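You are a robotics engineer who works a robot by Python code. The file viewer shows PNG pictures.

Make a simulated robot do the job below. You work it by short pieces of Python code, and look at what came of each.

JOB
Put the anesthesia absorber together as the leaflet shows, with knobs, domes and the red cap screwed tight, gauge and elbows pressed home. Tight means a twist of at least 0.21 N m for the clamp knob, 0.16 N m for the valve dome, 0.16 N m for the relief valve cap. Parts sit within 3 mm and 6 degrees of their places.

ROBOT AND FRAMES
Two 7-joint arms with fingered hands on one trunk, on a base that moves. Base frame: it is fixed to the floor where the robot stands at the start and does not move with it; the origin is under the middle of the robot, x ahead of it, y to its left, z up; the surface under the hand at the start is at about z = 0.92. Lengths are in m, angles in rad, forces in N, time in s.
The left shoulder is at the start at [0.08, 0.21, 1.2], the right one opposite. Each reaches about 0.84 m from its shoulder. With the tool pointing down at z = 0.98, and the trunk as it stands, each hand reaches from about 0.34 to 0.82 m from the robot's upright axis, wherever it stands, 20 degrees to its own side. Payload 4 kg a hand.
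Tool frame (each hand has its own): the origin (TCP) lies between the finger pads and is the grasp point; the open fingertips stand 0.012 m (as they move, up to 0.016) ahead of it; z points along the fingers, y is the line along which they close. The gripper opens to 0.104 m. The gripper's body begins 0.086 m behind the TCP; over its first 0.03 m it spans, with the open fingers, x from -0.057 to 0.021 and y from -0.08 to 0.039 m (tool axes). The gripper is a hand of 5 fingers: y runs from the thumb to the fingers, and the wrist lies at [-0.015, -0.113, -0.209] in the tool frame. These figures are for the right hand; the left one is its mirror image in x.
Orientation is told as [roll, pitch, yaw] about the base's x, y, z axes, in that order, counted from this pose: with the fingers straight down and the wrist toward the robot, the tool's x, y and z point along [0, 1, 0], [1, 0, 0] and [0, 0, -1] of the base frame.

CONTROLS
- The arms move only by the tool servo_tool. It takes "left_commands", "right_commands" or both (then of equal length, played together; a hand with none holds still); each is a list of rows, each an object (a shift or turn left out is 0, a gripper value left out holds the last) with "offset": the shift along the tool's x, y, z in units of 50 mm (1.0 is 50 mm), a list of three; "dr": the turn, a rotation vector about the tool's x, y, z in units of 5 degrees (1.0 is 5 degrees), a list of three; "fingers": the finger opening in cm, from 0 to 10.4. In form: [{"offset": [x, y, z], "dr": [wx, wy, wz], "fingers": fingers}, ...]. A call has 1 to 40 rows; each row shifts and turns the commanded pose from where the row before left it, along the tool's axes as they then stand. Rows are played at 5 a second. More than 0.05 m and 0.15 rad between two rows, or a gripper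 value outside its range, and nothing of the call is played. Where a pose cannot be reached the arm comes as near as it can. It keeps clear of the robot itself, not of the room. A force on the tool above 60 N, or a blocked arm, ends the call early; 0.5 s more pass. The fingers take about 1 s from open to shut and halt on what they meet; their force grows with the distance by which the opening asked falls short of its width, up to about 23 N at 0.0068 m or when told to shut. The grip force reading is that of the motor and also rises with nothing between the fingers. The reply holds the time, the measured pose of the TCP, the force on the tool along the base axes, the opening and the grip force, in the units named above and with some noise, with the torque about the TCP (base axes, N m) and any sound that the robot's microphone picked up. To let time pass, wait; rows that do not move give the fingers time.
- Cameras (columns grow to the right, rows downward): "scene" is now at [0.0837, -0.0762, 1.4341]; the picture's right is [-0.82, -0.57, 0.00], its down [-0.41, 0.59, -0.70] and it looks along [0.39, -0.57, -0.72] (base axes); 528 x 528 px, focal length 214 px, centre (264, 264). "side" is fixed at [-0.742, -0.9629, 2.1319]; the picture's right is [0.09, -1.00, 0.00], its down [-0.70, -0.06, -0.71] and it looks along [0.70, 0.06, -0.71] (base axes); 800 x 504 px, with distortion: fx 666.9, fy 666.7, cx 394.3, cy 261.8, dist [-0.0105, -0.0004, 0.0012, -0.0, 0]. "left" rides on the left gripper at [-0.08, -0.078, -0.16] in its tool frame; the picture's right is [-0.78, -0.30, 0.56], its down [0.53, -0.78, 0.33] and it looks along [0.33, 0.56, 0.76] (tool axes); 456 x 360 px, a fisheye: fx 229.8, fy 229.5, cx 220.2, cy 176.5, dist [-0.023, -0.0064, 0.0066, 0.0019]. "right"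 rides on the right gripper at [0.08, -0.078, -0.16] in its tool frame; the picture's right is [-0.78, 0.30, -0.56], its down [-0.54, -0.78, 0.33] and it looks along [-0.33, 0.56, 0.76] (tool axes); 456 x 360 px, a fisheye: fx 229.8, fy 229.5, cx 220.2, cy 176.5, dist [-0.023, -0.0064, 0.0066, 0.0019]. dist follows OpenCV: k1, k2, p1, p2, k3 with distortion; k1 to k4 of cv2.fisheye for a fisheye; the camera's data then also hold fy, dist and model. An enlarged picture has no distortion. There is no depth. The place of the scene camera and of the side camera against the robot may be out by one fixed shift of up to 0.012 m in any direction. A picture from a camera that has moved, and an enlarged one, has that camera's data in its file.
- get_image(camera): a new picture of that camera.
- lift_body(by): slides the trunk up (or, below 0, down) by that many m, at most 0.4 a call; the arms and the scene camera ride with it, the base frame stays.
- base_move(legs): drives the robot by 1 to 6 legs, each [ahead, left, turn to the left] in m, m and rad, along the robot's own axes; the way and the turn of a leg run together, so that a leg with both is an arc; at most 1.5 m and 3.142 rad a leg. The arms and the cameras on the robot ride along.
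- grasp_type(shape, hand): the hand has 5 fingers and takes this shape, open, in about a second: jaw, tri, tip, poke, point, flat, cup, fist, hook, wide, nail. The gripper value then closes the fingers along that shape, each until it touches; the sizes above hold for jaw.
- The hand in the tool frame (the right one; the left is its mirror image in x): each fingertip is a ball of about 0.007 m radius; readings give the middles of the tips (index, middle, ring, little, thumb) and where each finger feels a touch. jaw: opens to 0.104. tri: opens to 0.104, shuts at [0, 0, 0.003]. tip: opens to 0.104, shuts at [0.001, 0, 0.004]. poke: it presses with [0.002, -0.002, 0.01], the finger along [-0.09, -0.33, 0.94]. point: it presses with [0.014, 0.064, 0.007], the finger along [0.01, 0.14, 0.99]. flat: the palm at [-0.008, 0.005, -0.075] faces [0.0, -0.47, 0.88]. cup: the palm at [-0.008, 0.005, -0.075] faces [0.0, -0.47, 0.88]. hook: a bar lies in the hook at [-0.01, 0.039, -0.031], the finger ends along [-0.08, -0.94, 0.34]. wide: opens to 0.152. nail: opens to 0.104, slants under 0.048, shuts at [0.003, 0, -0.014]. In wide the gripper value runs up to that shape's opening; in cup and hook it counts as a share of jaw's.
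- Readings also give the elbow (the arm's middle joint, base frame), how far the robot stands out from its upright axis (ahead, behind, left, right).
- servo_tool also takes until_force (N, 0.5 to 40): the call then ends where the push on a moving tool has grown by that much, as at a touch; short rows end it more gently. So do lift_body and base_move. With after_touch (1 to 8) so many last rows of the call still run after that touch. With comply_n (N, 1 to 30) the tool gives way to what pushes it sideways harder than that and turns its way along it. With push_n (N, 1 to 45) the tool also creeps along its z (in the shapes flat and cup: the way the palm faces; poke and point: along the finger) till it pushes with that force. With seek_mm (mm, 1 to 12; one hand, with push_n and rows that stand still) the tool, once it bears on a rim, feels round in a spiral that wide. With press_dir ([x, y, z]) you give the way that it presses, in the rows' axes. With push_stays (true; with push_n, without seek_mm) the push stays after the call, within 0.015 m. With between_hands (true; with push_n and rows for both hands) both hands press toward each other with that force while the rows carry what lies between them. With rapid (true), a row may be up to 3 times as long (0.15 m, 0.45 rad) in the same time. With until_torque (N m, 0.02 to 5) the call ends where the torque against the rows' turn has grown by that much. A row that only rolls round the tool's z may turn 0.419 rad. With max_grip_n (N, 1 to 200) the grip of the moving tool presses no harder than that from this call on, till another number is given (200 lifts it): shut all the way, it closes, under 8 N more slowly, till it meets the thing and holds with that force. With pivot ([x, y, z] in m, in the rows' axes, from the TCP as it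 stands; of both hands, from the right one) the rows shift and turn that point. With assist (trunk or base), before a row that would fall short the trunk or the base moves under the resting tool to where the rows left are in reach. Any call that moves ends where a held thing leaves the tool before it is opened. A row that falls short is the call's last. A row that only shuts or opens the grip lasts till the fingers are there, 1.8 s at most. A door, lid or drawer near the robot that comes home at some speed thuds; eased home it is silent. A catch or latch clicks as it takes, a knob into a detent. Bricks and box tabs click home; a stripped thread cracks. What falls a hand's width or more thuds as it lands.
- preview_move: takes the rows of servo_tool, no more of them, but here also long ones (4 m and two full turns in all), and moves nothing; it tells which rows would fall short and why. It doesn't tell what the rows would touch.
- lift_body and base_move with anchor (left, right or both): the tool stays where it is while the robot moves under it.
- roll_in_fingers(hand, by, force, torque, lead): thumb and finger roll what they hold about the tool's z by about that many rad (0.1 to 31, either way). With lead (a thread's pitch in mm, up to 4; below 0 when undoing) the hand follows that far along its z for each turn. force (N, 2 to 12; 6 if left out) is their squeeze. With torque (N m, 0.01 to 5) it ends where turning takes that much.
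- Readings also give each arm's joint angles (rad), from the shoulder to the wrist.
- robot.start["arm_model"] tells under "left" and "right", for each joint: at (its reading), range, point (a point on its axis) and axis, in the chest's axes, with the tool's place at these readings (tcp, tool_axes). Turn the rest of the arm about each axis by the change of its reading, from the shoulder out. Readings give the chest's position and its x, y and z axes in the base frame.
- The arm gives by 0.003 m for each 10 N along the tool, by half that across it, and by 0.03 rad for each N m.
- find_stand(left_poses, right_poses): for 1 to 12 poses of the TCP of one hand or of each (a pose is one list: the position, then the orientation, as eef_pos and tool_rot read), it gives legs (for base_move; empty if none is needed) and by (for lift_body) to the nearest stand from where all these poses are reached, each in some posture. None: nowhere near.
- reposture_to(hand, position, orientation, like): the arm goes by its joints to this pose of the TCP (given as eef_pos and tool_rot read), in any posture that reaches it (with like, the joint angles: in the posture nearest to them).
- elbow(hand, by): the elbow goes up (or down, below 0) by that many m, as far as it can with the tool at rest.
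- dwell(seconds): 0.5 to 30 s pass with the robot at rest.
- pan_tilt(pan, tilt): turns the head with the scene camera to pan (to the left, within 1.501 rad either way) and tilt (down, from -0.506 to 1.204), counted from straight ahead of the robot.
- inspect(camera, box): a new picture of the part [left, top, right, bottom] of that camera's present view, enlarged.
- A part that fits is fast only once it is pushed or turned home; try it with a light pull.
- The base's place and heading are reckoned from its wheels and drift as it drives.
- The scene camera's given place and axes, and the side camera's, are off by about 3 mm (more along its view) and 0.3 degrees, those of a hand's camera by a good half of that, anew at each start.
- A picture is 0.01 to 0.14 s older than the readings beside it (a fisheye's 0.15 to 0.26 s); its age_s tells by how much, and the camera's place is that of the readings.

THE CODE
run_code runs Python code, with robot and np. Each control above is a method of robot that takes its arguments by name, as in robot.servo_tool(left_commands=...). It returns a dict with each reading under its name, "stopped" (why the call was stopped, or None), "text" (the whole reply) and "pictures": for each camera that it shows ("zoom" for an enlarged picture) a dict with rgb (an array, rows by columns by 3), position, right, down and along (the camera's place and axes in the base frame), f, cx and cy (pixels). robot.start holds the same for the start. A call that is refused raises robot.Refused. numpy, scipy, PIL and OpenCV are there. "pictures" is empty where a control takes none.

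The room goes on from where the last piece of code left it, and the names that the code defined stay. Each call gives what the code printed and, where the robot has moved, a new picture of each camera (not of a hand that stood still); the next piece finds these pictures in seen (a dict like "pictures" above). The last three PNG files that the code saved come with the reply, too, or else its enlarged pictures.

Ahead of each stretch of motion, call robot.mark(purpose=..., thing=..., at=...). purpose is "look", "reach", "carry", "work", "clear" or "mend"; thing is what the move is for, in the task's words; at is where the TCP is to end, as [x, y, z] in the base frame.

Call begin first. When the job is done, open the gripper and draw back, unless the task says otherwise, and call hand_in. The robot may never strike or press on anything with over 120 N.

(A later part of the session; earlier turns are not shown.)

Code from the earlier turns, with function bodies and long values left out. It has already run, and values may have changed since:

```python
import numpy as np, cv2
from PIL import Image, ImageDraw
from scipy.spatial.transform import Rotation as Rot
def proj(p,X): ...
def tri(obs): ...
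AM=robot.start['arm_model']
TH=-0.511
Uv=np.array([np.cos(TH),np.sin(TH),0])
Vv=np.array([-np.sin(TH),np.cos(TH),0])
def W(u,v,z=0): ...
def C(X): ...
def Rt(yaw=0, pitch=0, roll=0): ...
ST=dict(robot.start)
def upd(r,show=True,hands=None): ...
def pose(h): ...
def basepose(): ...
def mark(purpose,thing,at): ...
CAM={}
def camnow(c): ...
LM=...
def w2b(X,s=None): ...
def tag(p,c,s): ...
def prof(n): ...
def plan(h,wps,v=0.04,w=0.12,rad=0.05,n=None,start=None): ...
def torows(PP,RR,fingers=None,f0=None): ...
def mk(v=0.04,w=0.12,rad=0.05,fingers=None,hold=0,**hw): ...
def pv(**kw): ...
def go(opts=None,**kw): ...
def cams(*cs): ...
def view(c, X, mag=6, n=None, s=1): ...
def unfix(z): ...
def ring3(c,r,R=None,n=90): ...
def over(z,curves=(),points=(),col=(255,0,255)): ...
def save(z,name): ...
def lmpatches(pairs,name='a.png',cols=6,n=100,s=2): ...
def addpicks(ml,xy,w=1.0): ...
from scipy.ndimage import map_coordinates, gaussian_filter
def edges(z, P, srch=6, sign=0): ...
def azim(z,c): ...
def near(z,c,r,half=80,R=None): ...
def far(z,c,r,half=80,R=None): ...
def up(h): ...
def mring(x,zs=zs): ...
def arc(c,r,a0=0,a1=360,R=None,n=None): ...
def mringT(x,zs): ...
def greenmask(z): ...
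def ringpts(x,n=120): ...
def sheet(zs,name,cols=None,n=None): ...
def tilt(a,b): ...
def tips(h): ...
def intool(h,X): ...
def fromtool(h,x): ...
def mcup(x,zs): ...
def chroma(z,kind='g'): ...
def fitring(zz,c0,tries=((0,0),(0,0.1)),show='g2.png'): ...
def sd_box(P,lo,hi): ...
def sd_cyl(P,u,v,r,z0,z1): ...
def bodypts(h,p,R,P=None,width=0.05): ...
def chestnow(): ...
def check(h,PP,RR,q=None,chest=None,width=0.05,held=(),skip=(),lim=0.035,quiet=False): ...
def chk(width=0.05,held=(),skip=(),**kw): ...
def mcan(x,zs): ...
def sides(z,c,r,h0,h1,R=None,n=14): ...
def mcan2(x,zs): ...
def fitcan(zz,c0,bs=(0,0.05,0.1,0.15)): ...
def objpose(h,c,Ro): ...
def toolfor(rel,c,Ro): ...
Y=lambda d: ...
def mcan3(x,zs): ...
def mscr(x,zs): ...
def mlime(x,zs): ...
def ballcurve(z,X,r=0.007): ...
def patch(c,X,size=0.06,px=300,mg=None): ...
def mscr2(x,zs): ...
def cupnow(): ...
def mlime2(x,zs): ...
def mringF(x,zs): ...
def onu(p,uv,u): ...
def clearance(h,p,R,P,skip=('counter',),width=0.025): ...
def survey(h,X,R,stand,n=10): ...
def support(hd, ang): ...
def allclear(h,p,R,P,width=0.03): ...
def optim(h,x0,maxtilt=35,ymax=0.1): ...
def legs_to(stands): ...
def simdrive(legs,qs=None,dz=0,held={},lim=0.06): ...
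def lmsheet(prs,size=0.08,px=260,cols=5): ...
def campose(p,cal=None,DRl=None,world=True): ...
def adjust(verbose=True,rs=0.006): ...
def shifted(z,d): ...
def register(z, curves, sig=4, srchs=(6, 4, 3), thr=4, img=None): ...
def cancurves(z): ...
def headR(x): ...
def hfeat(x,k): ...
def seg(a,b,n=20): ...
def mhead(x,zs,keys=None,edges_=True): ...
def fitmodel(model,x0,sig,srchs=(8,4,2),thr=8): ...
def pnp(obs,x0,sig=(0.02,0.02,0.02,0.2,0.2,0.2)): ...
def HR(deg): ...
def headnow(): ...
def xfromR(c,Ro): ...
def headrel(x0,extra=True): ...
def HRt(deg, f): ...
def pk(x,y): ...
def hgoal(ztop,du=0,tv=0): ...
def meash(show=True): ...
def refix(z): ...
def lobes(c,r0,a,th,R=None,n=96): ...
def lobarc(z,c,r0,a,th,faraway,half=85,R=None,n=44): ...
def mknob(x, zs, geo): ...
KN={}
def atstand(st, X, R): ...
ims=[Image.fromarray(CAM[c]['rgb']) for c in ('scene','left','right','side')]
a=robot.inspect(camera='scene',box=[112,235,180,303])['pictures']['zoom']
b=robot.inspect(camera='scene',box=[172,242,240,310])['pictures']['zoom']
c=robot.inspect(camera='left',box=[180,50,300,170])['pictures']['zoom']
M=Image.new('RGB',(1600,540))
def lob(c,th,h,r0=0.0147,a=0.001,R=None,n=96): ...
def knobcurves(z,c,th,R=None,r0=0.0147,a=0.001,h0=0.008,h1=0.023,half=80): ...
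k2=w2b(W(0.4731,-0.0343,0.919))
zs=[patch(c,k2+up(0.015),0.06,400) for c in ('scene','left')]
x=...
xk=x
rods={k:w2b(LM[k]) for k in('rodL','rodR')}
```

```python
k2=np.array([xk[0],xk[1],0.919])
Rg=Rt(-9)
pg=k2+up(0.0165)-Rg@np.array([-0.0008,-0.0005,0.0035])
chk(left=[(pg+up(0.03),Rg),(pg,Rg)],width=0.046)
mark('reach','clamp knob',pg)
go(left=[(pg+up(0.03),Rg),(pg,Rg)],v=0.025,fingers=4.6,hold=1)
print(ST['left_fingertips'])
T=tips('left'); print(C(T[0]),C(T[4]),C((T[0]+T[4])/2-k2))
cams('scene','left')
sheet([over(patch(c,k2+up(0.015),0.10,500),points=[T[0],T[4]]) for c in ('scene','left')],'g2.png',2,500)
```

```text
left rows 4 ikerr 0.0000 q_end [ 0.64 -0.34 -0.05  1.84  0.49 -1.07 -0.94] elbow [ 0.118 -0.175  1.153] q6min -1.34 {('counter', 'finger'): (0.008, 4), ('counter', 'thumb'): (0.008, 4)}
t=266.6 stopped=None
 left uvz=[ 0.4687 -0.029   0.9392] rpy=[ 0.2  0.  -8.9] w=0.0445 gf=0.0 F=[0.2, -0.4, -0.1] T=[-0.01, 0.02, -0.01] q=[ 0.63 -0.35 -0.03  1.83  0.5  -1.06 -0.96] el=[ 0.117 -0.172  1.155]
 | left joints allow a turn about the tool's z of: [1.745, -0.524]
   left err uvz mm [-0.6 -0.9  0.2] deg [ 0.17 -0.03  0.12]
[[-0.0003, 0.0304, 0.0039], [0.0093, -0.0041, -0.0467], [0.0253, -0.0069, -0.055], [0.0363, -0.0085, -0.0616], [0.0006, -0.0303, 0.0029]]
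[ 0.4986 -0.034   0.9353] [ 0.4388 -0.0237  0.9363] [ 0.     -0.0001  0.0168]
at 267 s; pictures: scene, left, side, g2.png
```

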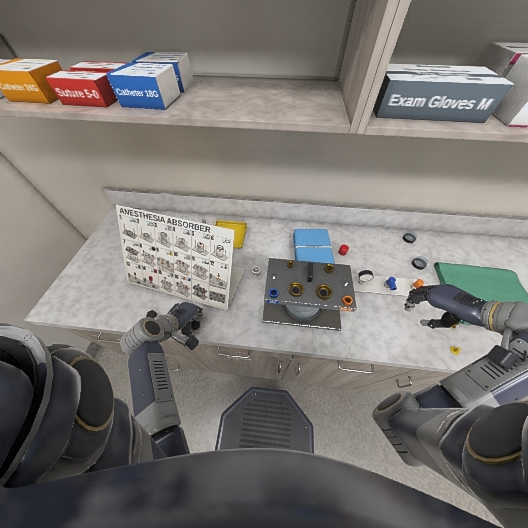

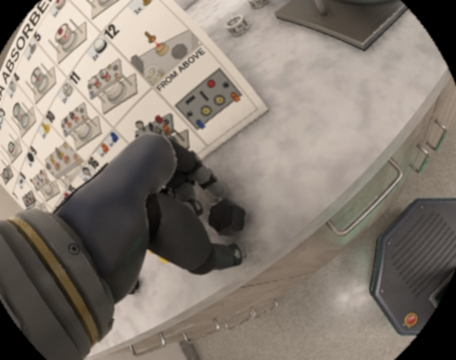

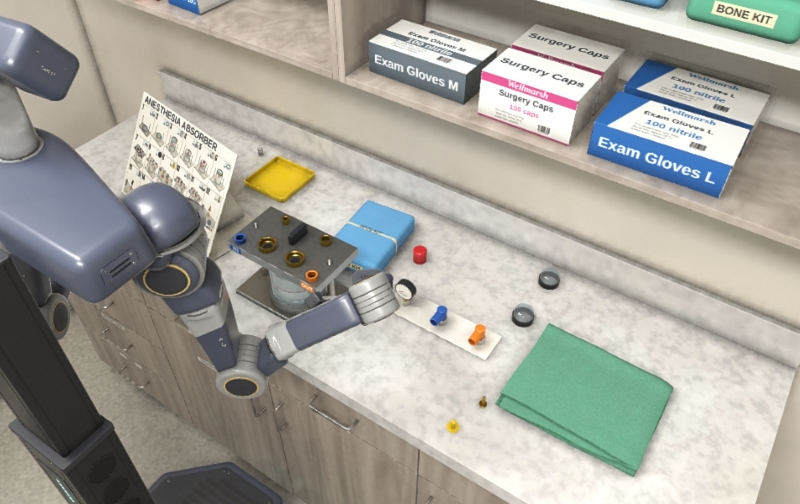

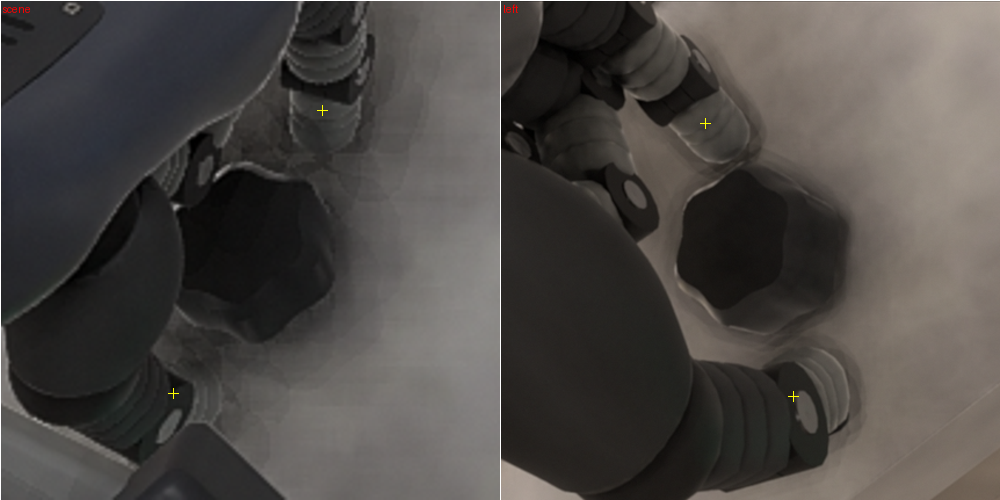

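```python
r=robot.servo_tool(left_commands=[{'fingers':0.0},{'offset':[0,0,0]}],max_grip_n=12); upd(r,hands=['left'])
print(ST['left_fingertips'])
T=tips('left'); print(C(T[0]),C(T[4]),C((T[0]+T[4])/2-k2))
cams('scene','left')
zs=[patch(c,k2+up(0.015),0.06,400) for c in ('scene','left')]
sheet([over(z,knobcurves(z,k2,np.radians(-9)),points=[T[0],T[4]]) for z in zs],'g2.png',2,400)
```

```text
t=268.3 stopped=None
 left uvz=[ 0.4685 -0.0287  0.9391] rpy=[ 0.2  0.  -8.9] w=0.025 gf=12.1 F=[0.5, -0.2, -0.3] T=[0.01, 0.02, 0.03] q=[ 0.63 -0.35 -0.03  1.83  0.51 -1.06 -0.96] el=[ 0.117 -0.172  1.155]
 | left_mean force: [-0.05, 0.13, 0.05]
 | left_touch: [[0.0001, 0.0138, 0.0039], -, -, -, [0.001, -0.0173, 0.0035]]
 | right_mean force: [0.0, 0.04, 0.09]
 | left joints allow a turn about the tool's z of: [1.745, -0.524]
[[-0.0012, 0.0176, 0.0041], [0.0095, -0.0033, -0.0534], [0.0256, -0.0073, -0.0621], [0.0353, -0.0077, -0.067], [-0.0002, -0.0233, 0.0031]]
[ 0.4857 -0.0326  0.935 ] [ 0.4454 -0.0253  0.936 ] [-0.0031 -0.0001  0.0165]
at 268 s; pictures: scene, left, side, g2.png
```

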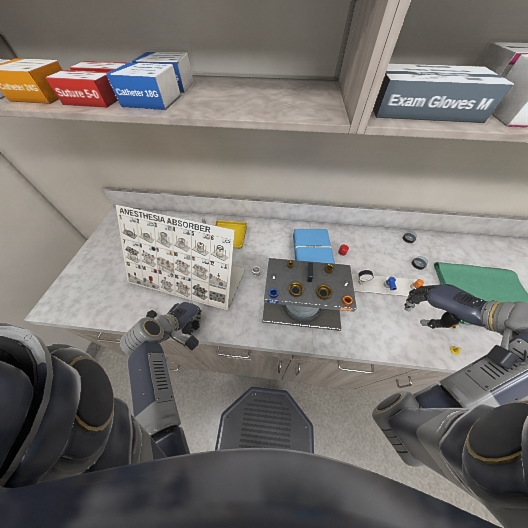

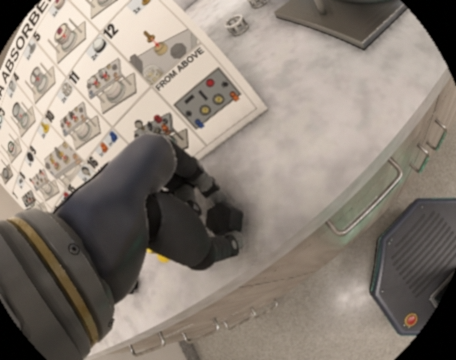

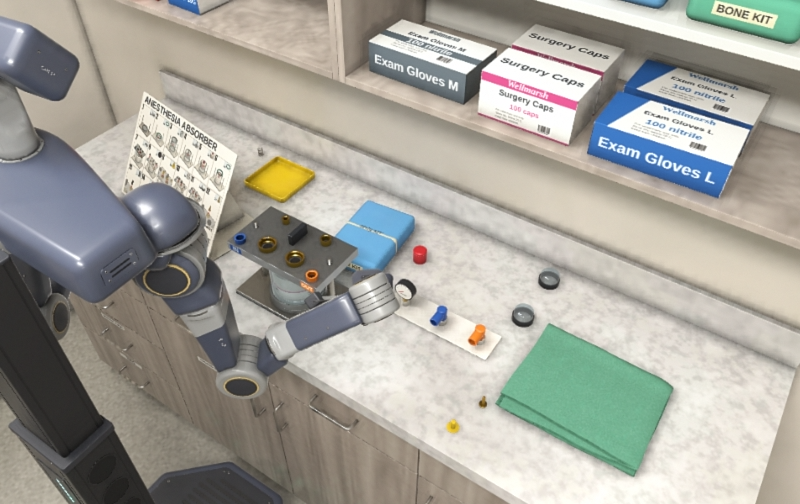

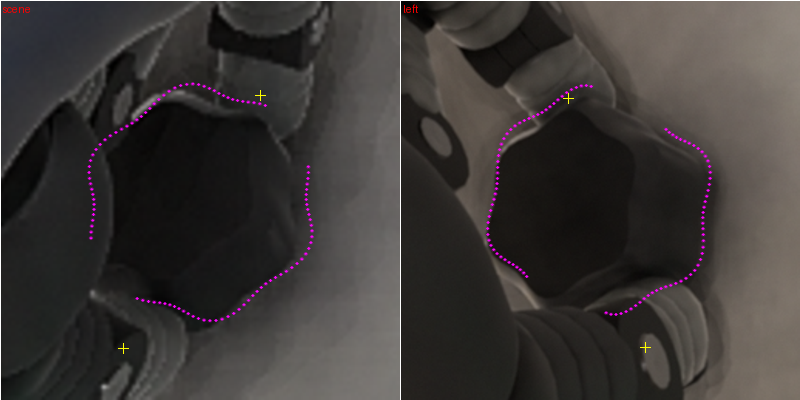

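```python
p0,R0g=pose('left')
print(AM['left']['range'])
for yaw in (-20,-35,-50,-65,-80):
    Rk=Rt(yaw); pk_=rods['rodR']+up(0.019+0.010)
    wp=[(p0+up(0.08),R0g),(W(0.50,-0.16,1.17),Rt(yaw*0.5-5)),(pk_+up(0.03)+W(-0.02,0.07),Rk),(pk_,Rk)]
    print(yaw,end=' '); chk(left=wp,width=0.03,held=[([0,0,0.008],0.015)])
print(C(CAM['scene']['position']))
```

```text
[[-1.8675, 1.8675], [-1.15192, 2.16421], [-2.56563, 2.56563], [0.03491, 2.56563], [-2.86234, 2.86234], [-2.00713, 2.00713], [-3.00197, 3.00197]]
-20 left rows 18 ikerr 0.0000 q_end [-0.5   0.84 -0.69  1.3   0.07 -1.5   0.76] elbow [ 0.408 -0.183  1.218] q6min -1.84 {('counter', 'finger'): (0.008, 0), ('counter', 'thumb'): (0.008, 0), ('counter', 'held'): (-0.003, 0), ('fin', 'held'): (0.034, 14), ('rodR', 'finger'): (0.021, 18), ('rodR', 'held'): (0.005, 18), ('head', 'held'): (0.011, 18), ('rodR', 'thumb'): (0.021, 18), ('head', 'finger'): (0.022, 18), ('head', 'thumb'): (0.022, 18)}
-35 left rows 18 ikerr 0.0000 q_end [-0.44  0.81 -0.66  1.33  0.21 -1.4   0.46] elbow [ 0.407 -0.168  1.212] q6min -1.83 {('counter', 'finger'): (0.008, 0), ('counter', 'thumb'): (0.008, 0), ('counter', 'held'): (-0.003, 0), ('fin', 'held'): (0.034, 14), ('rodR', 'finger'): (0.021, 18), ('rodR', 'held'): (0.005, 18), ('head', 'held'): (0.011, 18), ('rodR', 'thumb'): (0.02, 18), ('head', 'finger'): (0.022, 18), ('head', 'thumb'): (0.022, 18)}
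-50 left rows 18 ikerr 0.0000 q_end [-0.4   0.81 -0.63  1.32  0.39 -1.34  0.14] elbow [ 0.409 -0.16   1.212] q6min -1.85 {('counter', 'finger'): (0.008, 0), ('counter', 'thumb'): (0.008, 0), ('counter', 'held'): (-0.003, 0), ('fin', 'held'): (0.034, 14), ('rodR', 'finger'): (0.021, 17), ('rodR', 'held'): (0.005, 18), ('head', 'held'): (0.011, 18), ('rodR', 'thumb'): (0.02, 18), ('head', 'finger'): (0.022, 18), ('head', 'thumb'): (0.022, 18)}
-65 left rows 18 ikerr 0.0000 q_end [-0.37  0.84 -0.58  1.25  0.58 -1.33 -0.19] elbow [ 0.415 -0.158  1.216] q6min -1.87 {('counter', 'finger'): (0.008, 0), ('counter', 'thumb'): (0.008, 0), ('counter', 'held'): (-0.003, 0), ('fin', 'held'): (0.034, 14), ('rodR', 'finger'): (0.021, 17), ('rodR', 'held'): (0.005, 18), ('head', 'held'): (0.011, 18), ('rodR', 'thumb'): (0.02, 18), ('head', 'finger'): (0.022, 18), ('head', 'thumb'): (0.022, 18)}
-80 left rows 19 ikerr 0.0000 q_end [-0.37  0.89 -0.54  1.14  0.76 -1.36 -0.52] elbow [ 0.424 -0.162  1.227] q6min -1.92 {('counter', 'finger'): (0.008, 0), ('counter', 'thumb'): (0.008, 0), ('counter', 'held'): (-0.003, 0), ('fin', 'held'): (0.033, 15), ('rodR', 'finger'): (0.021, 18), ('rodR', 'held'): (0.005, 19), ('head', 'held'): (0.011, 19), ('rodR', 'thumb'): (0.02, 19), ('head', 'finger'): (0.022, 19), ('head', 'thumb'): (0.022, 19)}
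[ 0.2517 -0.3019  1.6521]
at 268 s; pictures: none, as the robot has not moved
```

```python
Rk=Rt(-50); kin=np.array([0.0,-0.0018,0.0201])
pk_=rods['rodR']+up(0.006)-Rk@kin
wp=[(p0+up(0.08),R0g),(W(0.50,-0.16,1.17),Rt(-30)),(pk_+up(0.03)+W(-0.02,0.07),Rk),(pk_,Rk)]
mark('carry','clamp knob',pk_-up(0.012))
go(left=wp,v=0.04,hold=1)
print(ST['left_fingertips'])
cams()
kb=fromtool('left',kin)
zs=[patch(c,rods['rodR']+up(0.008),0.07,400) for c in ('scene','left','side','right')]
sheet([over(z,knobcurves(z,kb,np.radians(-50)),points=[rods['rodR']]) for z in zs],'g2.png',4,400)
```

```text
t=273.0 stopped=None
 left uvz=[ 0.6065 -0.491   1.1314] rpy=[  0.1  -0.2 -50.2] w=0.0241 gf=11.6 F=[0.0, 0.2, -0.4] T=[0.0, 0.0, -0.02] q=[-0.4   0.79 -0.61  1.32  0.37 -1.33  0.12] el=[ 0.407 -0.16   1.208]
 | left_touch: [[0.0013, 0.0141, 0.0041], -, -, -, [0.0013, -0.0169, 0.0026]]
 | left joints allow a turn about the tool's z of: [1.571, -1.92]
   left err uvz mm [2.3 0.6 0.4] deg [-0.1  -0.15 -0.19]
[[0.0001, 0.0182, 0.0041], [0.0095, -0.0033, -0.0578], [0.026, -0.004, -0.0661], [0.0374, -0.0058, -0.0706], [-0.0005, -0.0218, 0.0029]]
at 273 s; pictures: scene, left, side, g2.png
```

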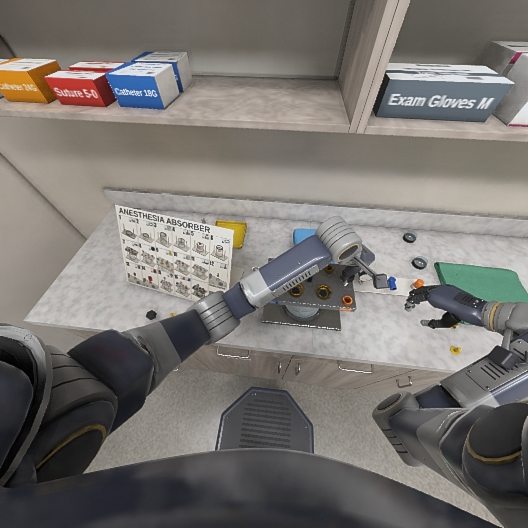

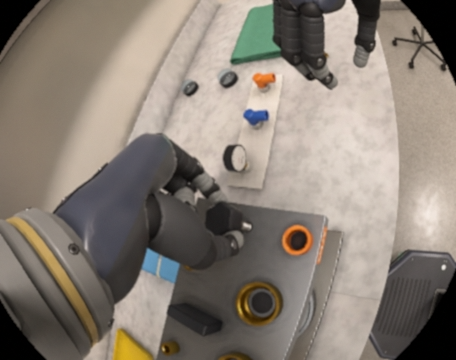

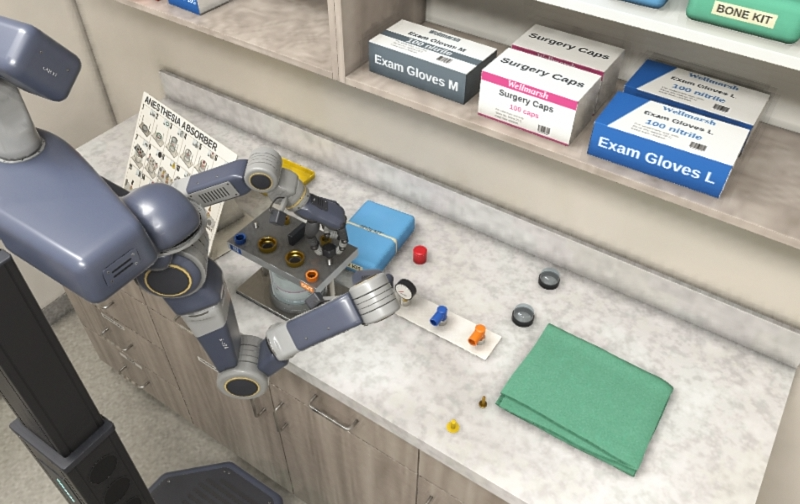

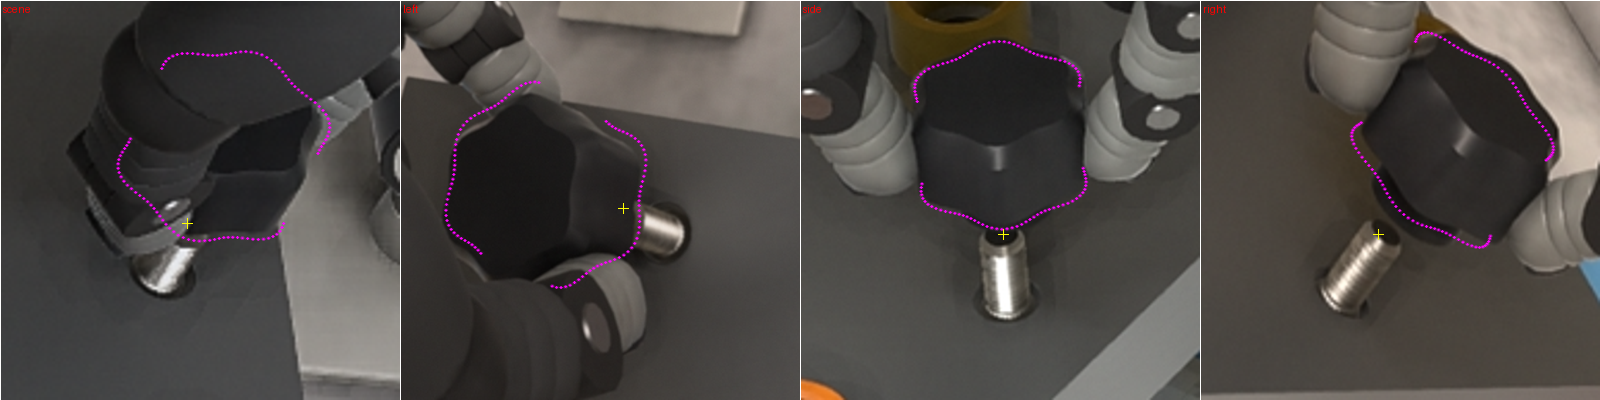

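```python
def rodcurves(z,tip):
    return sides(z,tip,0.004,-0.013,-0.004,n=14)+[near(z,tip-up(0.017),0.005,70)]
zs=[patch(c,rods['rodR']+up(0.008),0.06,520) for c in ('left','side','right')]
zr=[register(z,lambda z:rodcurves(z,rods['rodR']),sig=6,srchs=(8,5,3)) for z in zs]
def kmodel(x,zz):
    R=tilt(x[3],x[4]); c=np.array(x[:3])-R@up(0.015)
    return [(z,P) for z in zz for P in knobcurves(z,c,x[5],R,half=85)]
x0=np.r_[kb+up(0.015),0,0,np.radians(-50)]
x,q=fitmodel(lambda x:kmodel(x,zr),x0,[0.002]*3+[0.08]*2+[0.15],srchs=(14,8,4),thr=5)
R=tilt(x[3],x[4]); kbot=x[:3]-R@up(0.015)
print(q,C(x[:3]),np.degrees(x[3:]),'bottom-rod',C(kbot-rods['rodR'])*1000,'in tool',intool('left',kbot))
sheet([over(over(z,knobcurves(z,kbot,x[5],R,half=85)+[near(z,kbot,0.0095,80,R)]),rodcurves(z,rods['rodR']),col=(0,255,0)) for z in zr],'g2.png',3,520)
def bright(z,g=0.55):
    o=dict(z);o['rgb']=(255*(z['rgb']/255.)**g).astype(np.uint8);return o
sheet([bright(z) for z in zs],'g3.png',3,520)
```

```text
shift left [-1.1  4.9] (48, 0.38)
  shift side [-3.1 -7.6] (59, 0.57)
  shift right [15.1 -6.7] (61, 0.43)
(230, 0.9) [ 0.6062 -0.4887  1.1256] [  0.2743  -0.5357 -48.7167] bottom-rod [3.3183 1.6496 5.7853] in tool [ 0.0014 -0.002   0.0208]
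at 273 s; pictures: g2.png, g3.png
```

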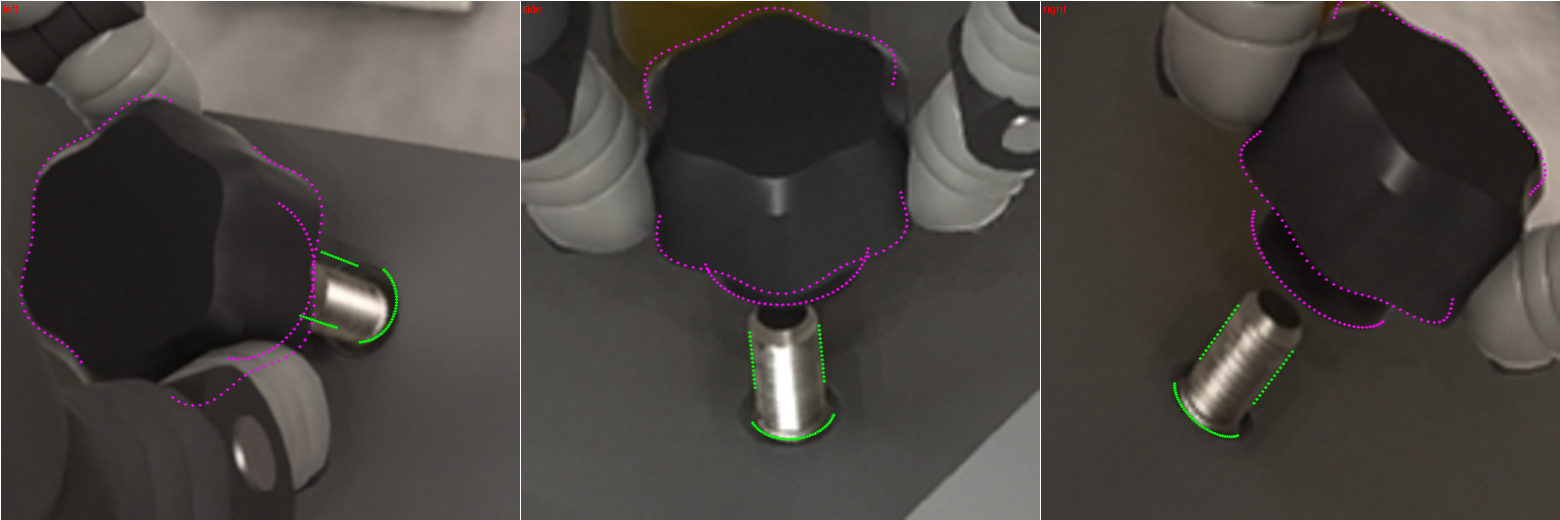

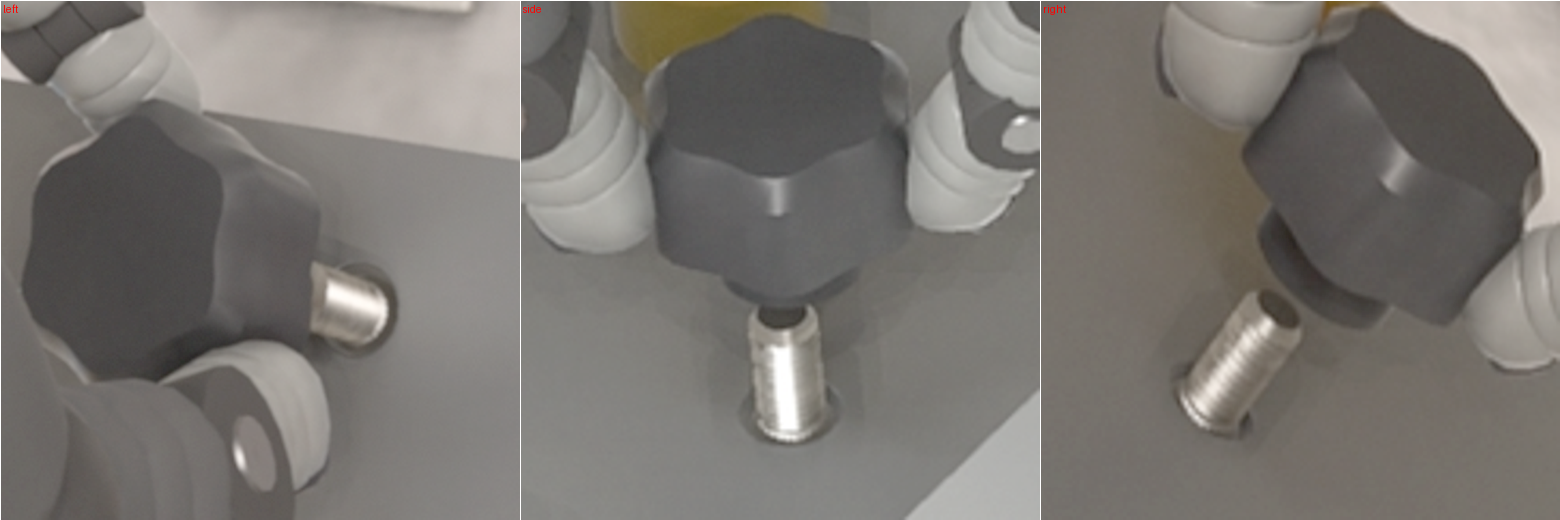

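```python
def nudge(h,d,rot=None,opts=None,n=1,hold=1,fingers=None,pivot=None):
    p,R=pose(h); d=np.array(d,float)
    dr=np.zeros(3) if rot is None else R.T@np.array(rot)/np.radians(5)/n
    if rot is not None and pivot is not None: d=d+(Rot.from_rotvec(rot).as_matrix()-np.eye(3))@(p-np.array(pivot))
    rows=[];Rc=R
    for i in range(n):
        rows.append({'offset':[float(a) for a in Rc.T@d/0.05/n],'dr':[float(a) for a in dr]}); Rc=Rc@Rot.from_rotvec(dr*np.radians(5)).as_matrix()
    if fingers is not None: rows[0]['fingers']=float(fingers)
    rows+=[{'offset':[0,0,0]} for _ in range(hold)]
    r=robot.servo_tool(**{h+'_commands':rows},**(opts or {})); upd(r,hands=[h]); print('  moved',(C(pose(h)[0]-p)*1000).round(1)); return r
def measknob(h,rod,camsl,yaw,kin_=None,show=True):
    cams(*camsl); kb=fromtool(h,kin if kin_ is None else kin_)
    zs=[patch(c,(rod+kb)/2+up(0.004),0.065,520) for c in camsl]
    zr=[register(z,lambda z:rodcurves(z,rod),sig=8,srchs=(12,6,3)) for z in zs]
    x,q=fitmodel(lambda x:kmodel(x,zr),np.r_[kb+up(0.015),0,0,np.radians(yaw)],[0.002]*3+[0.08]*2+[0.15],srchs=(14,8,4),thr=5)
    R=tilt(x[3],x[4]); kbot=x[:3]-R@up(0.015)
    print(q,np.degrees(x[3:]).round(1),'bottom-rod',(C(kbot-rod)*1000).round(1),'in tool',intool(h,kbot))
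    sheet([over(over(bright(z),knobcurves(z,kbot,x[5],R,half=85)),rodcurves(z,rod),col=(0,255,0)) for z in zr],'g2.png',3,520)
    return kbot,R,x
kin=np.array([0.0014,-0.002,0.0208])
nudge('left',W(-0.0033,-0.0016,-0.004))
kbot,Rkn,x=measknob('left',rods['rodR'],('left','side','right'),-49)
```

```text
t=273.5 stopped=None
 left uvz=[ 0.6014 -0.4927  1.1276] rpy=[  0.1  -0.2 -50.2] w=0.0241 gf=12.1 F=[0.3, -0.2, -0.2] T=[0.01, -0.02, 0.0] q=[-0.4   0.78 -0.61  1.33  0.36 -1.33  0.13] el=[ 0.401 -0.16   1.205]
 | left_touch: [[0.0003, 0.0136, 0.0042], -, -, -, [0.0009, -0.0168, 0.0035]]
 | left joints allow a turn about the tool's z of: [1.571, -1.92]
  moved [-5.1 -1.7 -3.8]
  shift left [2.4 1.8] (30, 0.44)
  shift side [-2.5 -7.3] (54, 0.45)
  shift right [13.7 -7.2] (63, 0.39)
(146, 0.65) [  5.5  -3.1 -45.5] bottom-rod [0.8 2.1 0.7] in tool [ 0.0047 -0.002   0.0221]
at 274 s; pictures: scene, left, side, g2.png
```

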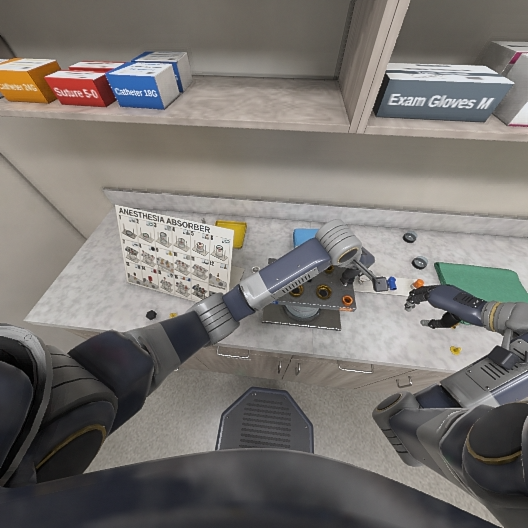

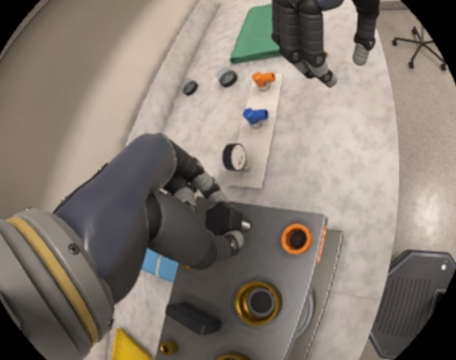

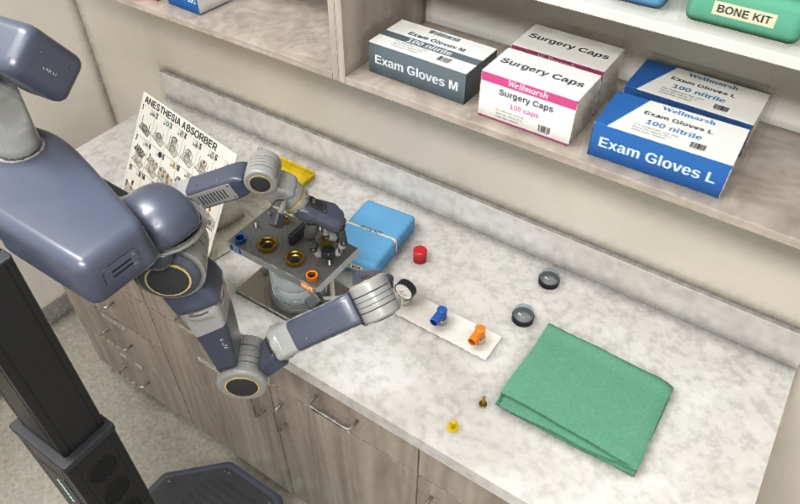

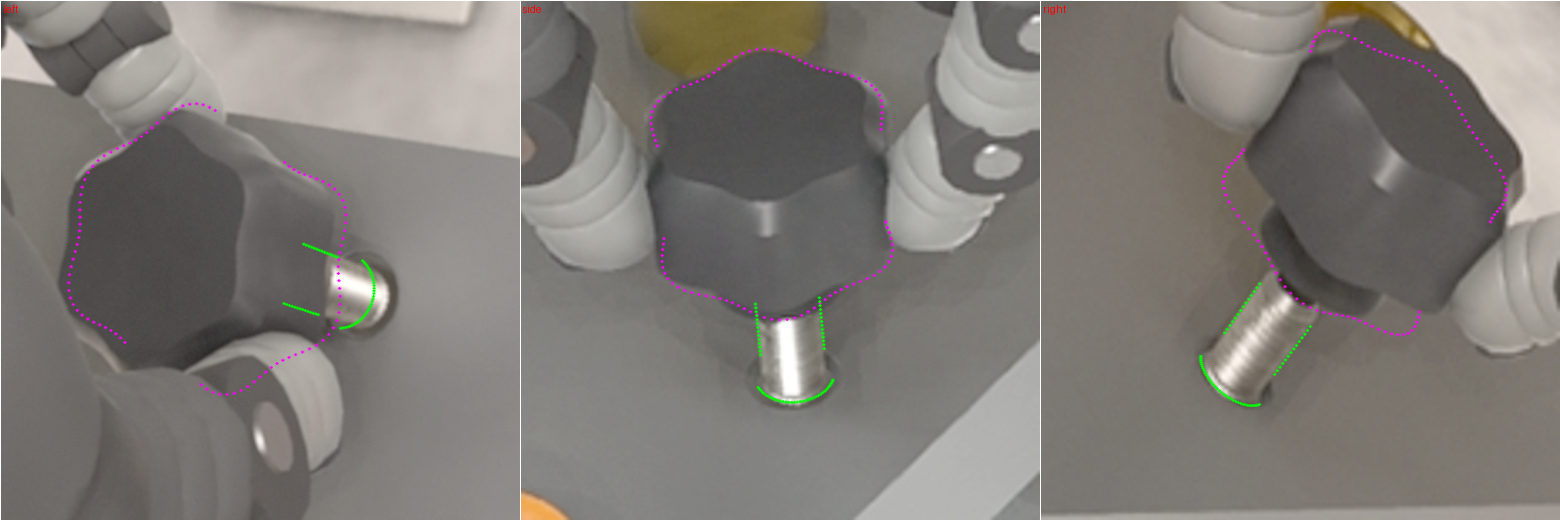

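```python
def edgeimg(z):
    im=z['rgb'].astype(np.float32); g=np.stack([gaussian_filter(im[...,k],1.2) for k in range(3)],-1)
    gx=np.gradient(g,axis=1); gy=np.gradient(g,axis=0); return gx,gy
def score(pairs,EI,sm=None):
    s=0
    for z,P in pairs:
        gx,gy=EI[id(z)]; uv=proj(z,P); t=np.gradient(uv,axis=0); nn=np.c_[t[:,1],-t[:,0]]; nn/=np.linalg.norm(nn,axis=1)[:,None]+1e-9
        h,w=gx.shape[:2]; ok=(uv[:,0]>1)&(uv[:,1]>1)&(uv[:,0]<w-2)&(uv[:,1]<h-2); i=np.round(uv[ok]).astype(int)
        g=np.linalg.norm(gx[i[:,1],i[:,0]]*nn[ok,0:1]+gy[i[:,1],i[:,0]]*nn[ok,1:2],axis=1)
        s+=np.tanh(g/2.5).sum()
    return s
def coarse(model,x0,rng,zs,step=0.0006):
    # grid search over the first three parameters
    EI={id(z):edgeimg(z) for z in zs}; best=[]
    ax=[np.arange(-r,r+1e-9,step) if r>0 else [0] for r in rng]
    for a in ax[0]:
        for b in ax[1]:
            for c in ax[2]:
                x=np.array(x0,float); x[:3]+=W(a,b,c); best.append((score(model(x),EI),tuple(x)))
    best.sort(reverse=True); return np.array(best[0][1])
def measknob(h,rod,camsl,yaw,kin_=None,regc=None):
    cams(*camsl); kb=fromtool(h,kin if kin_ is None else kin_)
    zs=[patch(c,(rod+kb)/2+up(0.006),0.065,520) for c in camsl]
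    zr=[register(z,lambda z:rodcurves(z,rod),sig=8,srchs=(12,6,3)) if z['cam']!=h else z for z in zs]
    zb=[bright(z) for z in zr]; zf=[z for z in zb if z['cam']!=h]
    x0=coarse(lambda x:kmodel(x,zf),np.r_[kb+up(0.015),0,0,np.radians(yaw)],(0.003,0.003,0.0018),zf)
    x,q=fitmodel(lambda x:kmodel(x,zf),x0,[0.001]*3+[0.03]*2+[0.1],srchs=(5,3),thr=5)
    R=tilt(x[3],x[4]); kbot=x[:3]-R@up(0.015)
    print(q,np.degrees(x[3:]).round(1),'bottom-rod',(C(kbot-rod)*1000).round(1),'in tool',intool(h,kbot))
    sheet([over(over(z,knobcurves(z,kbot,x[5],R,half=85)),rodcurves(z,rod),col=(0,255,0)) for z in zb],'g2.png',3,520)
    return kbot,R,x
kbot,Rkn,x=measknob('left',rods['rodR'],('left','side','right'),-49)
for i in range(4):
    r=robot.get_image(camera='left'); print(list(r.keys())[:8], C(r['pictures']['left']['position']))
```

```text
shift side [-2.4 -7.2] (50, 0.48)
  shift right [14.  -6.7] (60, 0.35)
(112, 0.35) [  1.    0.5 -47. ] bottom-rod [1.1 1.7 4.1] in tool [ 0.0047 -0.0015  0.0187]
['stopped', 'text', 'taken', 'pictures'] [ 0.4914 -0.4825  1.2881]
['stopped', 'text', 'taken', 'pictures'] [ 0.4914 -0.4825  1.2881]
['stopped', 'text', 'taken', 'pictures'] [ 0.4914 -0.4825  1.2881]
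['stopped', 'text', 'taken', 'pictures'] [ 0.4914 -0.4825  1.2881]
at 274 s; pictures: g2.png
```

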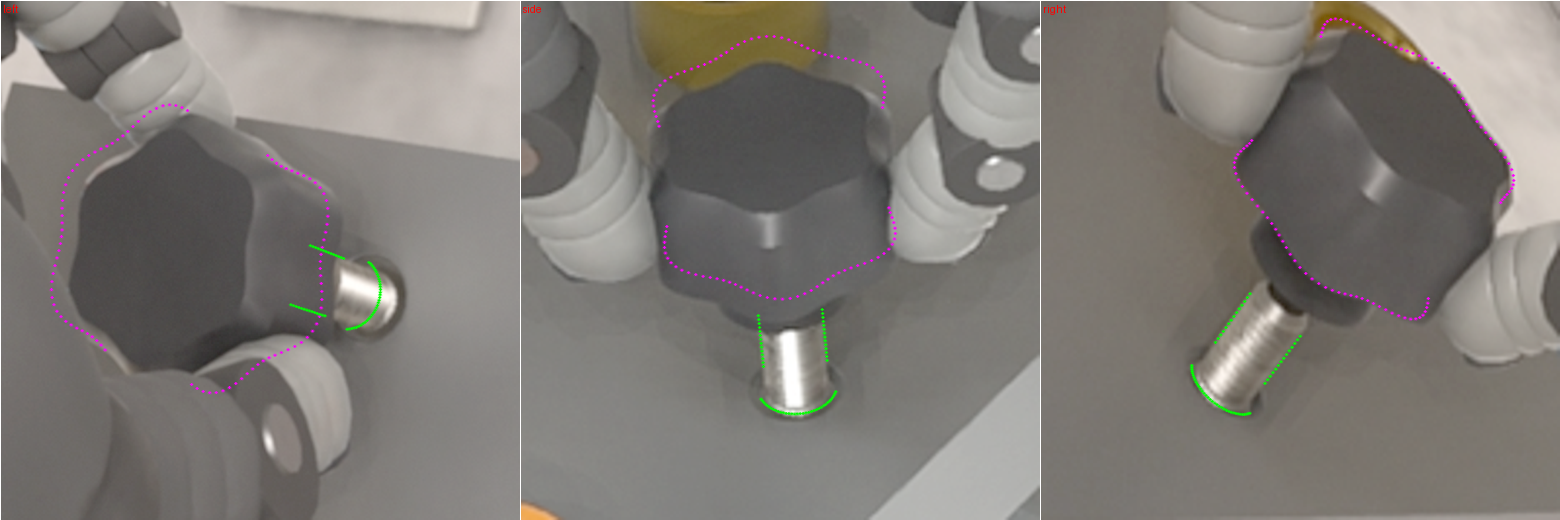

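```python
def toolfromcam(h):
    p=CAM[h]; s=-1 if h=='left' else 1; R=pose(h)[1]
    return np.array(p['position'])-R@np.array([0.08*s,-0.078,-0.16])
print(C(toolfromcam('left')),C(pose('left')[0]))
rod=rods['rodR']; kb=fromtool('left',kin)
zs=[patch(c,(rod+kb)/2+up(0.006),0.065,520) for c in ('left','side','right')]
zr=[zs[0]]+[register(z,lambda z:rodcurves(z,rod),sig=8,srchs=(12,6,3)) for z in zs[1:]]
X,e=tri([(zr[1],(768-520,138)),(zr[2],(1417-1040,139))]); print(C(X-rod)*1000,e)
zb=[bright(z) for z in zr]
x,q=fitmodel(lambda x:kmodel(x,zb[1:]),np.r_[X-up(0.008),0,0,np.radians(-49)],[0.001]*3+[0.03]*2+[0.1],srchs=(6,3),thr=4)
R=tilt(x[3],x[4]); kbot=x[:3]-R@up(0.015)
print(q,np.degrees(x[3:]).round(1),'bottom-rod',(C(kbot-rod)*1000).round(1),'in tool',intool('left',kbot))
sheet([over(over(z,knobcurves(z,kbot,x[5],R,half=85)),rodcurves(z,rod),col=(0,255,0)) for z in zb],'g2.png',3,520)
```

```text
[ 0.6033 -0.4915  1.1284] [ 0.6014 -0.4927  1.1276]
  shift side [-2.5 -7.2] (51, 0.46)
  shift right [14.  -6.7] (61, 0.44)
[-2.5396 -2.6451 29.45  ] [0.0008, 0.0008]
(147, 0.5) [ -1.1   1.9 -49.3] bottom-rod [-4.  -3.6  7.6] in tool [-0.0026 -0.0007  0.0151]
at 274 s; pictures: g2.png
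```

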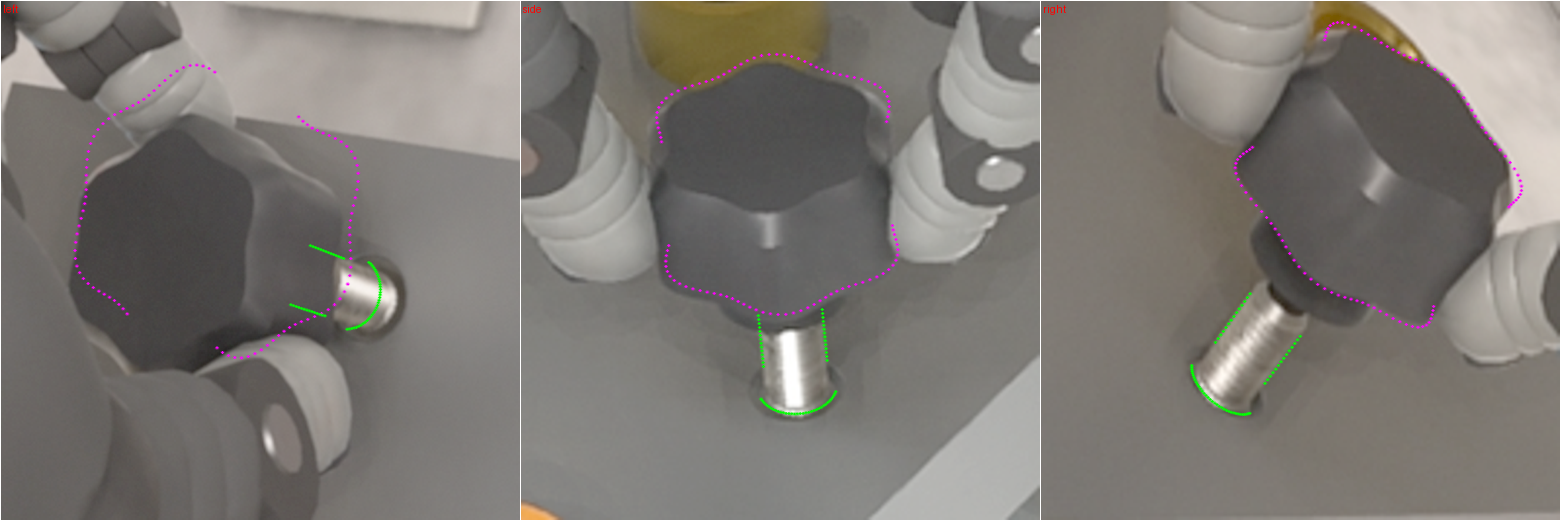

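```python
def settle(*hs):
    for h in hs or ('left','right'):
        p=camnow(h); s=-1 if h=='left' else 1
        ST[h+'_eef_pos']=[float(a) for a in toolfromcam(h)]
settle()
kin=np.array([0.0014,-0.002,0.0205])
kb=fromtool('left',kin); print(C(kb-rod)*1000)
zs=[patch(c,rod+up(0.006),0.065,520) for c in ('left','side','right','scene')]
def holecurves(z,tip): return [near(z,tip-up(0.0172),0.0059,80)]+sides(z,tip,0.004,-0.014,-0.008,n=8)
sheet([over(over(bright(z),knobcurves(z,kb,np.radians(-49),half=85)),[arc(rod-up(0.0172),0.005)]+sides(z,rod,0.004,-0.016,-0.002),col=(0,255,0)) for z in zs[:3]],'g2.png',3,520)
```

```text
[0.0636 1.1834 3.0579]
at 274 s; pictures: g2.png
```

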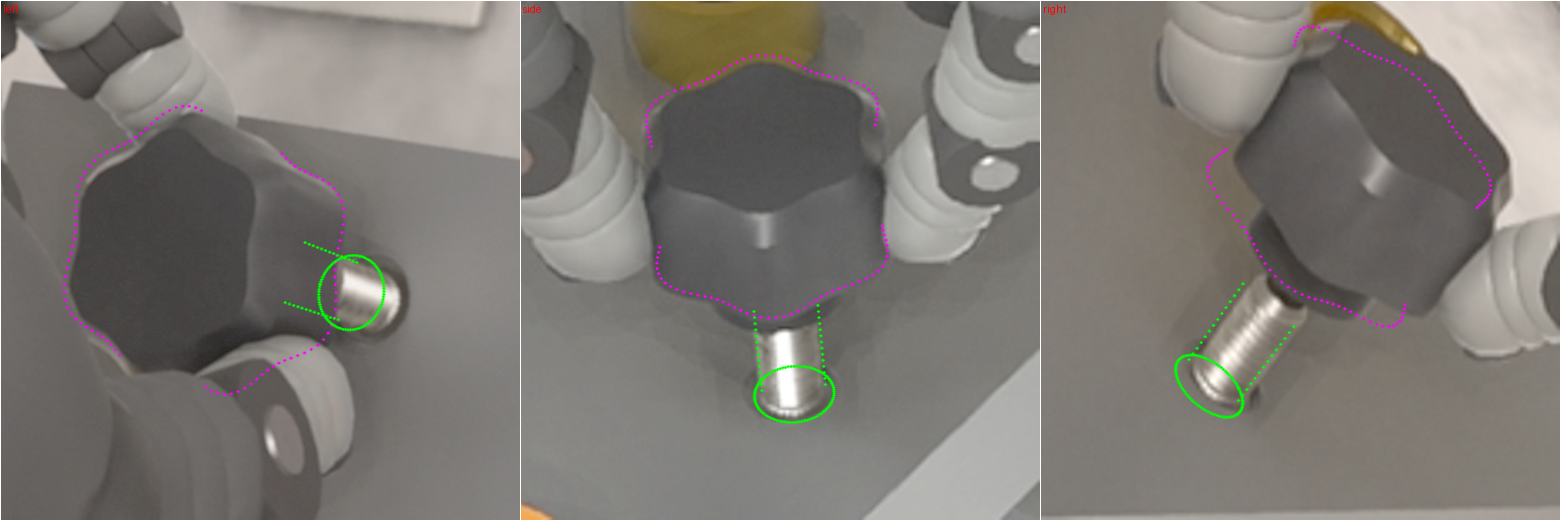

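```python
def solve2d(items,X,sigz=None):
    # items: (picture,(dx,dy)) -> 3D shift
    A=[];b=[]
    for z,d in items:
        J=np.array([(proj(z,X+e*1e-3)-proj(z,X)) for e in (Uv,Vv,up(1))]).T; A.append(J); b.append(d)
    A=np.vstack(A);b=np.concatenate(b).astype(float)
    if sigz: A=np.r_[A,[[0,0,3/sigz]]]; b=np.r_[b,0]
    s=np.linalg.lstsq(A,b,rcond=None)[0]; return s,(A@s-b).round(1)
print(solve2d([(zs[0],(-15,-2)),(zs[1],(3.5,12)),(zs[2],(8,4))],rod))
print(solve2d([(zs[0],(-15,-2)),(zs[1],(3.5,12)),(zs[2],(8,4))],rod,0.5))
sheet([over(over(bright(z),knobcurves(z,kb,np.radians(-49),half=85)),[arc(rod-up(0.0172),0.005)]+sides(z,rod,0.004,-0.016,-0.002),col=(0,255,0)) for z in [patch('scene',rod+up(0.006),0.065,520)]],'g3.png',1,520) if camnow('scene') else None
```

```text
(array([ 1.5679,  0.0763, -1.149 ]), array([  9.4,   1.6,   4.7, -12.8,  -3.6,   2.9]))
(array([ 1.1308, -0.1868, -0.5267]), array([ 10.2,  -0.6,   3.7, -13.5,  -2.8,   0.8,  -3.2]))
at 274 s; pictures: g3.png
```

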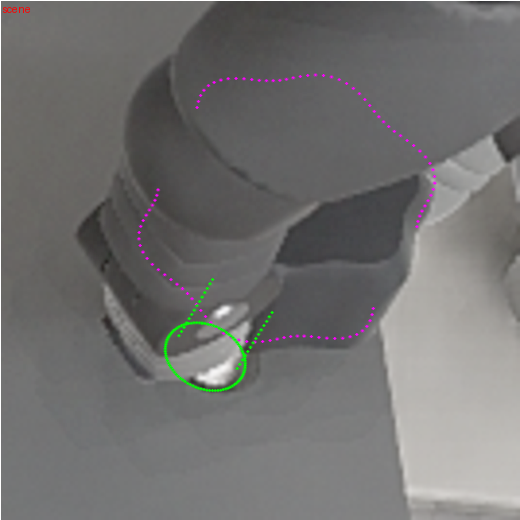

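```python
p,R=pose('left')
rows=[{'offset':list(R.T@W(-0.0008,-0.0011,-0.001)/0.05)}]+[{'offset':list(R.T@up(-0.002)/0.05)} for _ in range(10)]
r=robot.servo_tool(left_commands=rows,until_force=3); upd(r,hands=['left']); settle('left')
print(C(fromtool('left',kin)-rod)*1000)
cams()
kb=fromtool('left',kin)
zs=[patch(c,rod+up(0.0),0.065,520) for c in ('left','side','right')]
sheet([over(over(bright(z),knobcurves(z,kb,np.radians(-49),half=85)),[arc(rod-up(0.0172),0.005)],col=(0,255,0)) for z in zs[:3]],'g2.png',3,520)
```

```text
t=275.9 stopped=stopped in row 9 (left hand): the force on the tool changed by as much as was asked; the commanded pose now lies on the row's line, as far along as the tool got
 left uvz=[ 0.6016 -0.4929  1.1153] rpy=[  0.1  -0.2 -50.2] w=0.0237 gf=12.3 F=[-0.2, 0.0, 0.3] T=[0.04, -0.03, 0.01] q=[-0.4   0.76 -0.61  1.31  0.35 -1.29  0.13] el=[ 0.395 -0.158  1.204]
 | left_touch: [[0.0001, 0.014, 0.0041], -, -, -, [0.0018, -0.0167, 0.0024]]
 | left joints allow a turn about the tool's z of: [1.571, -1.92]
[-1.4642 -0.5903 -9.5421]
at 276 s; pictures: scene, left, side, g2.png
```

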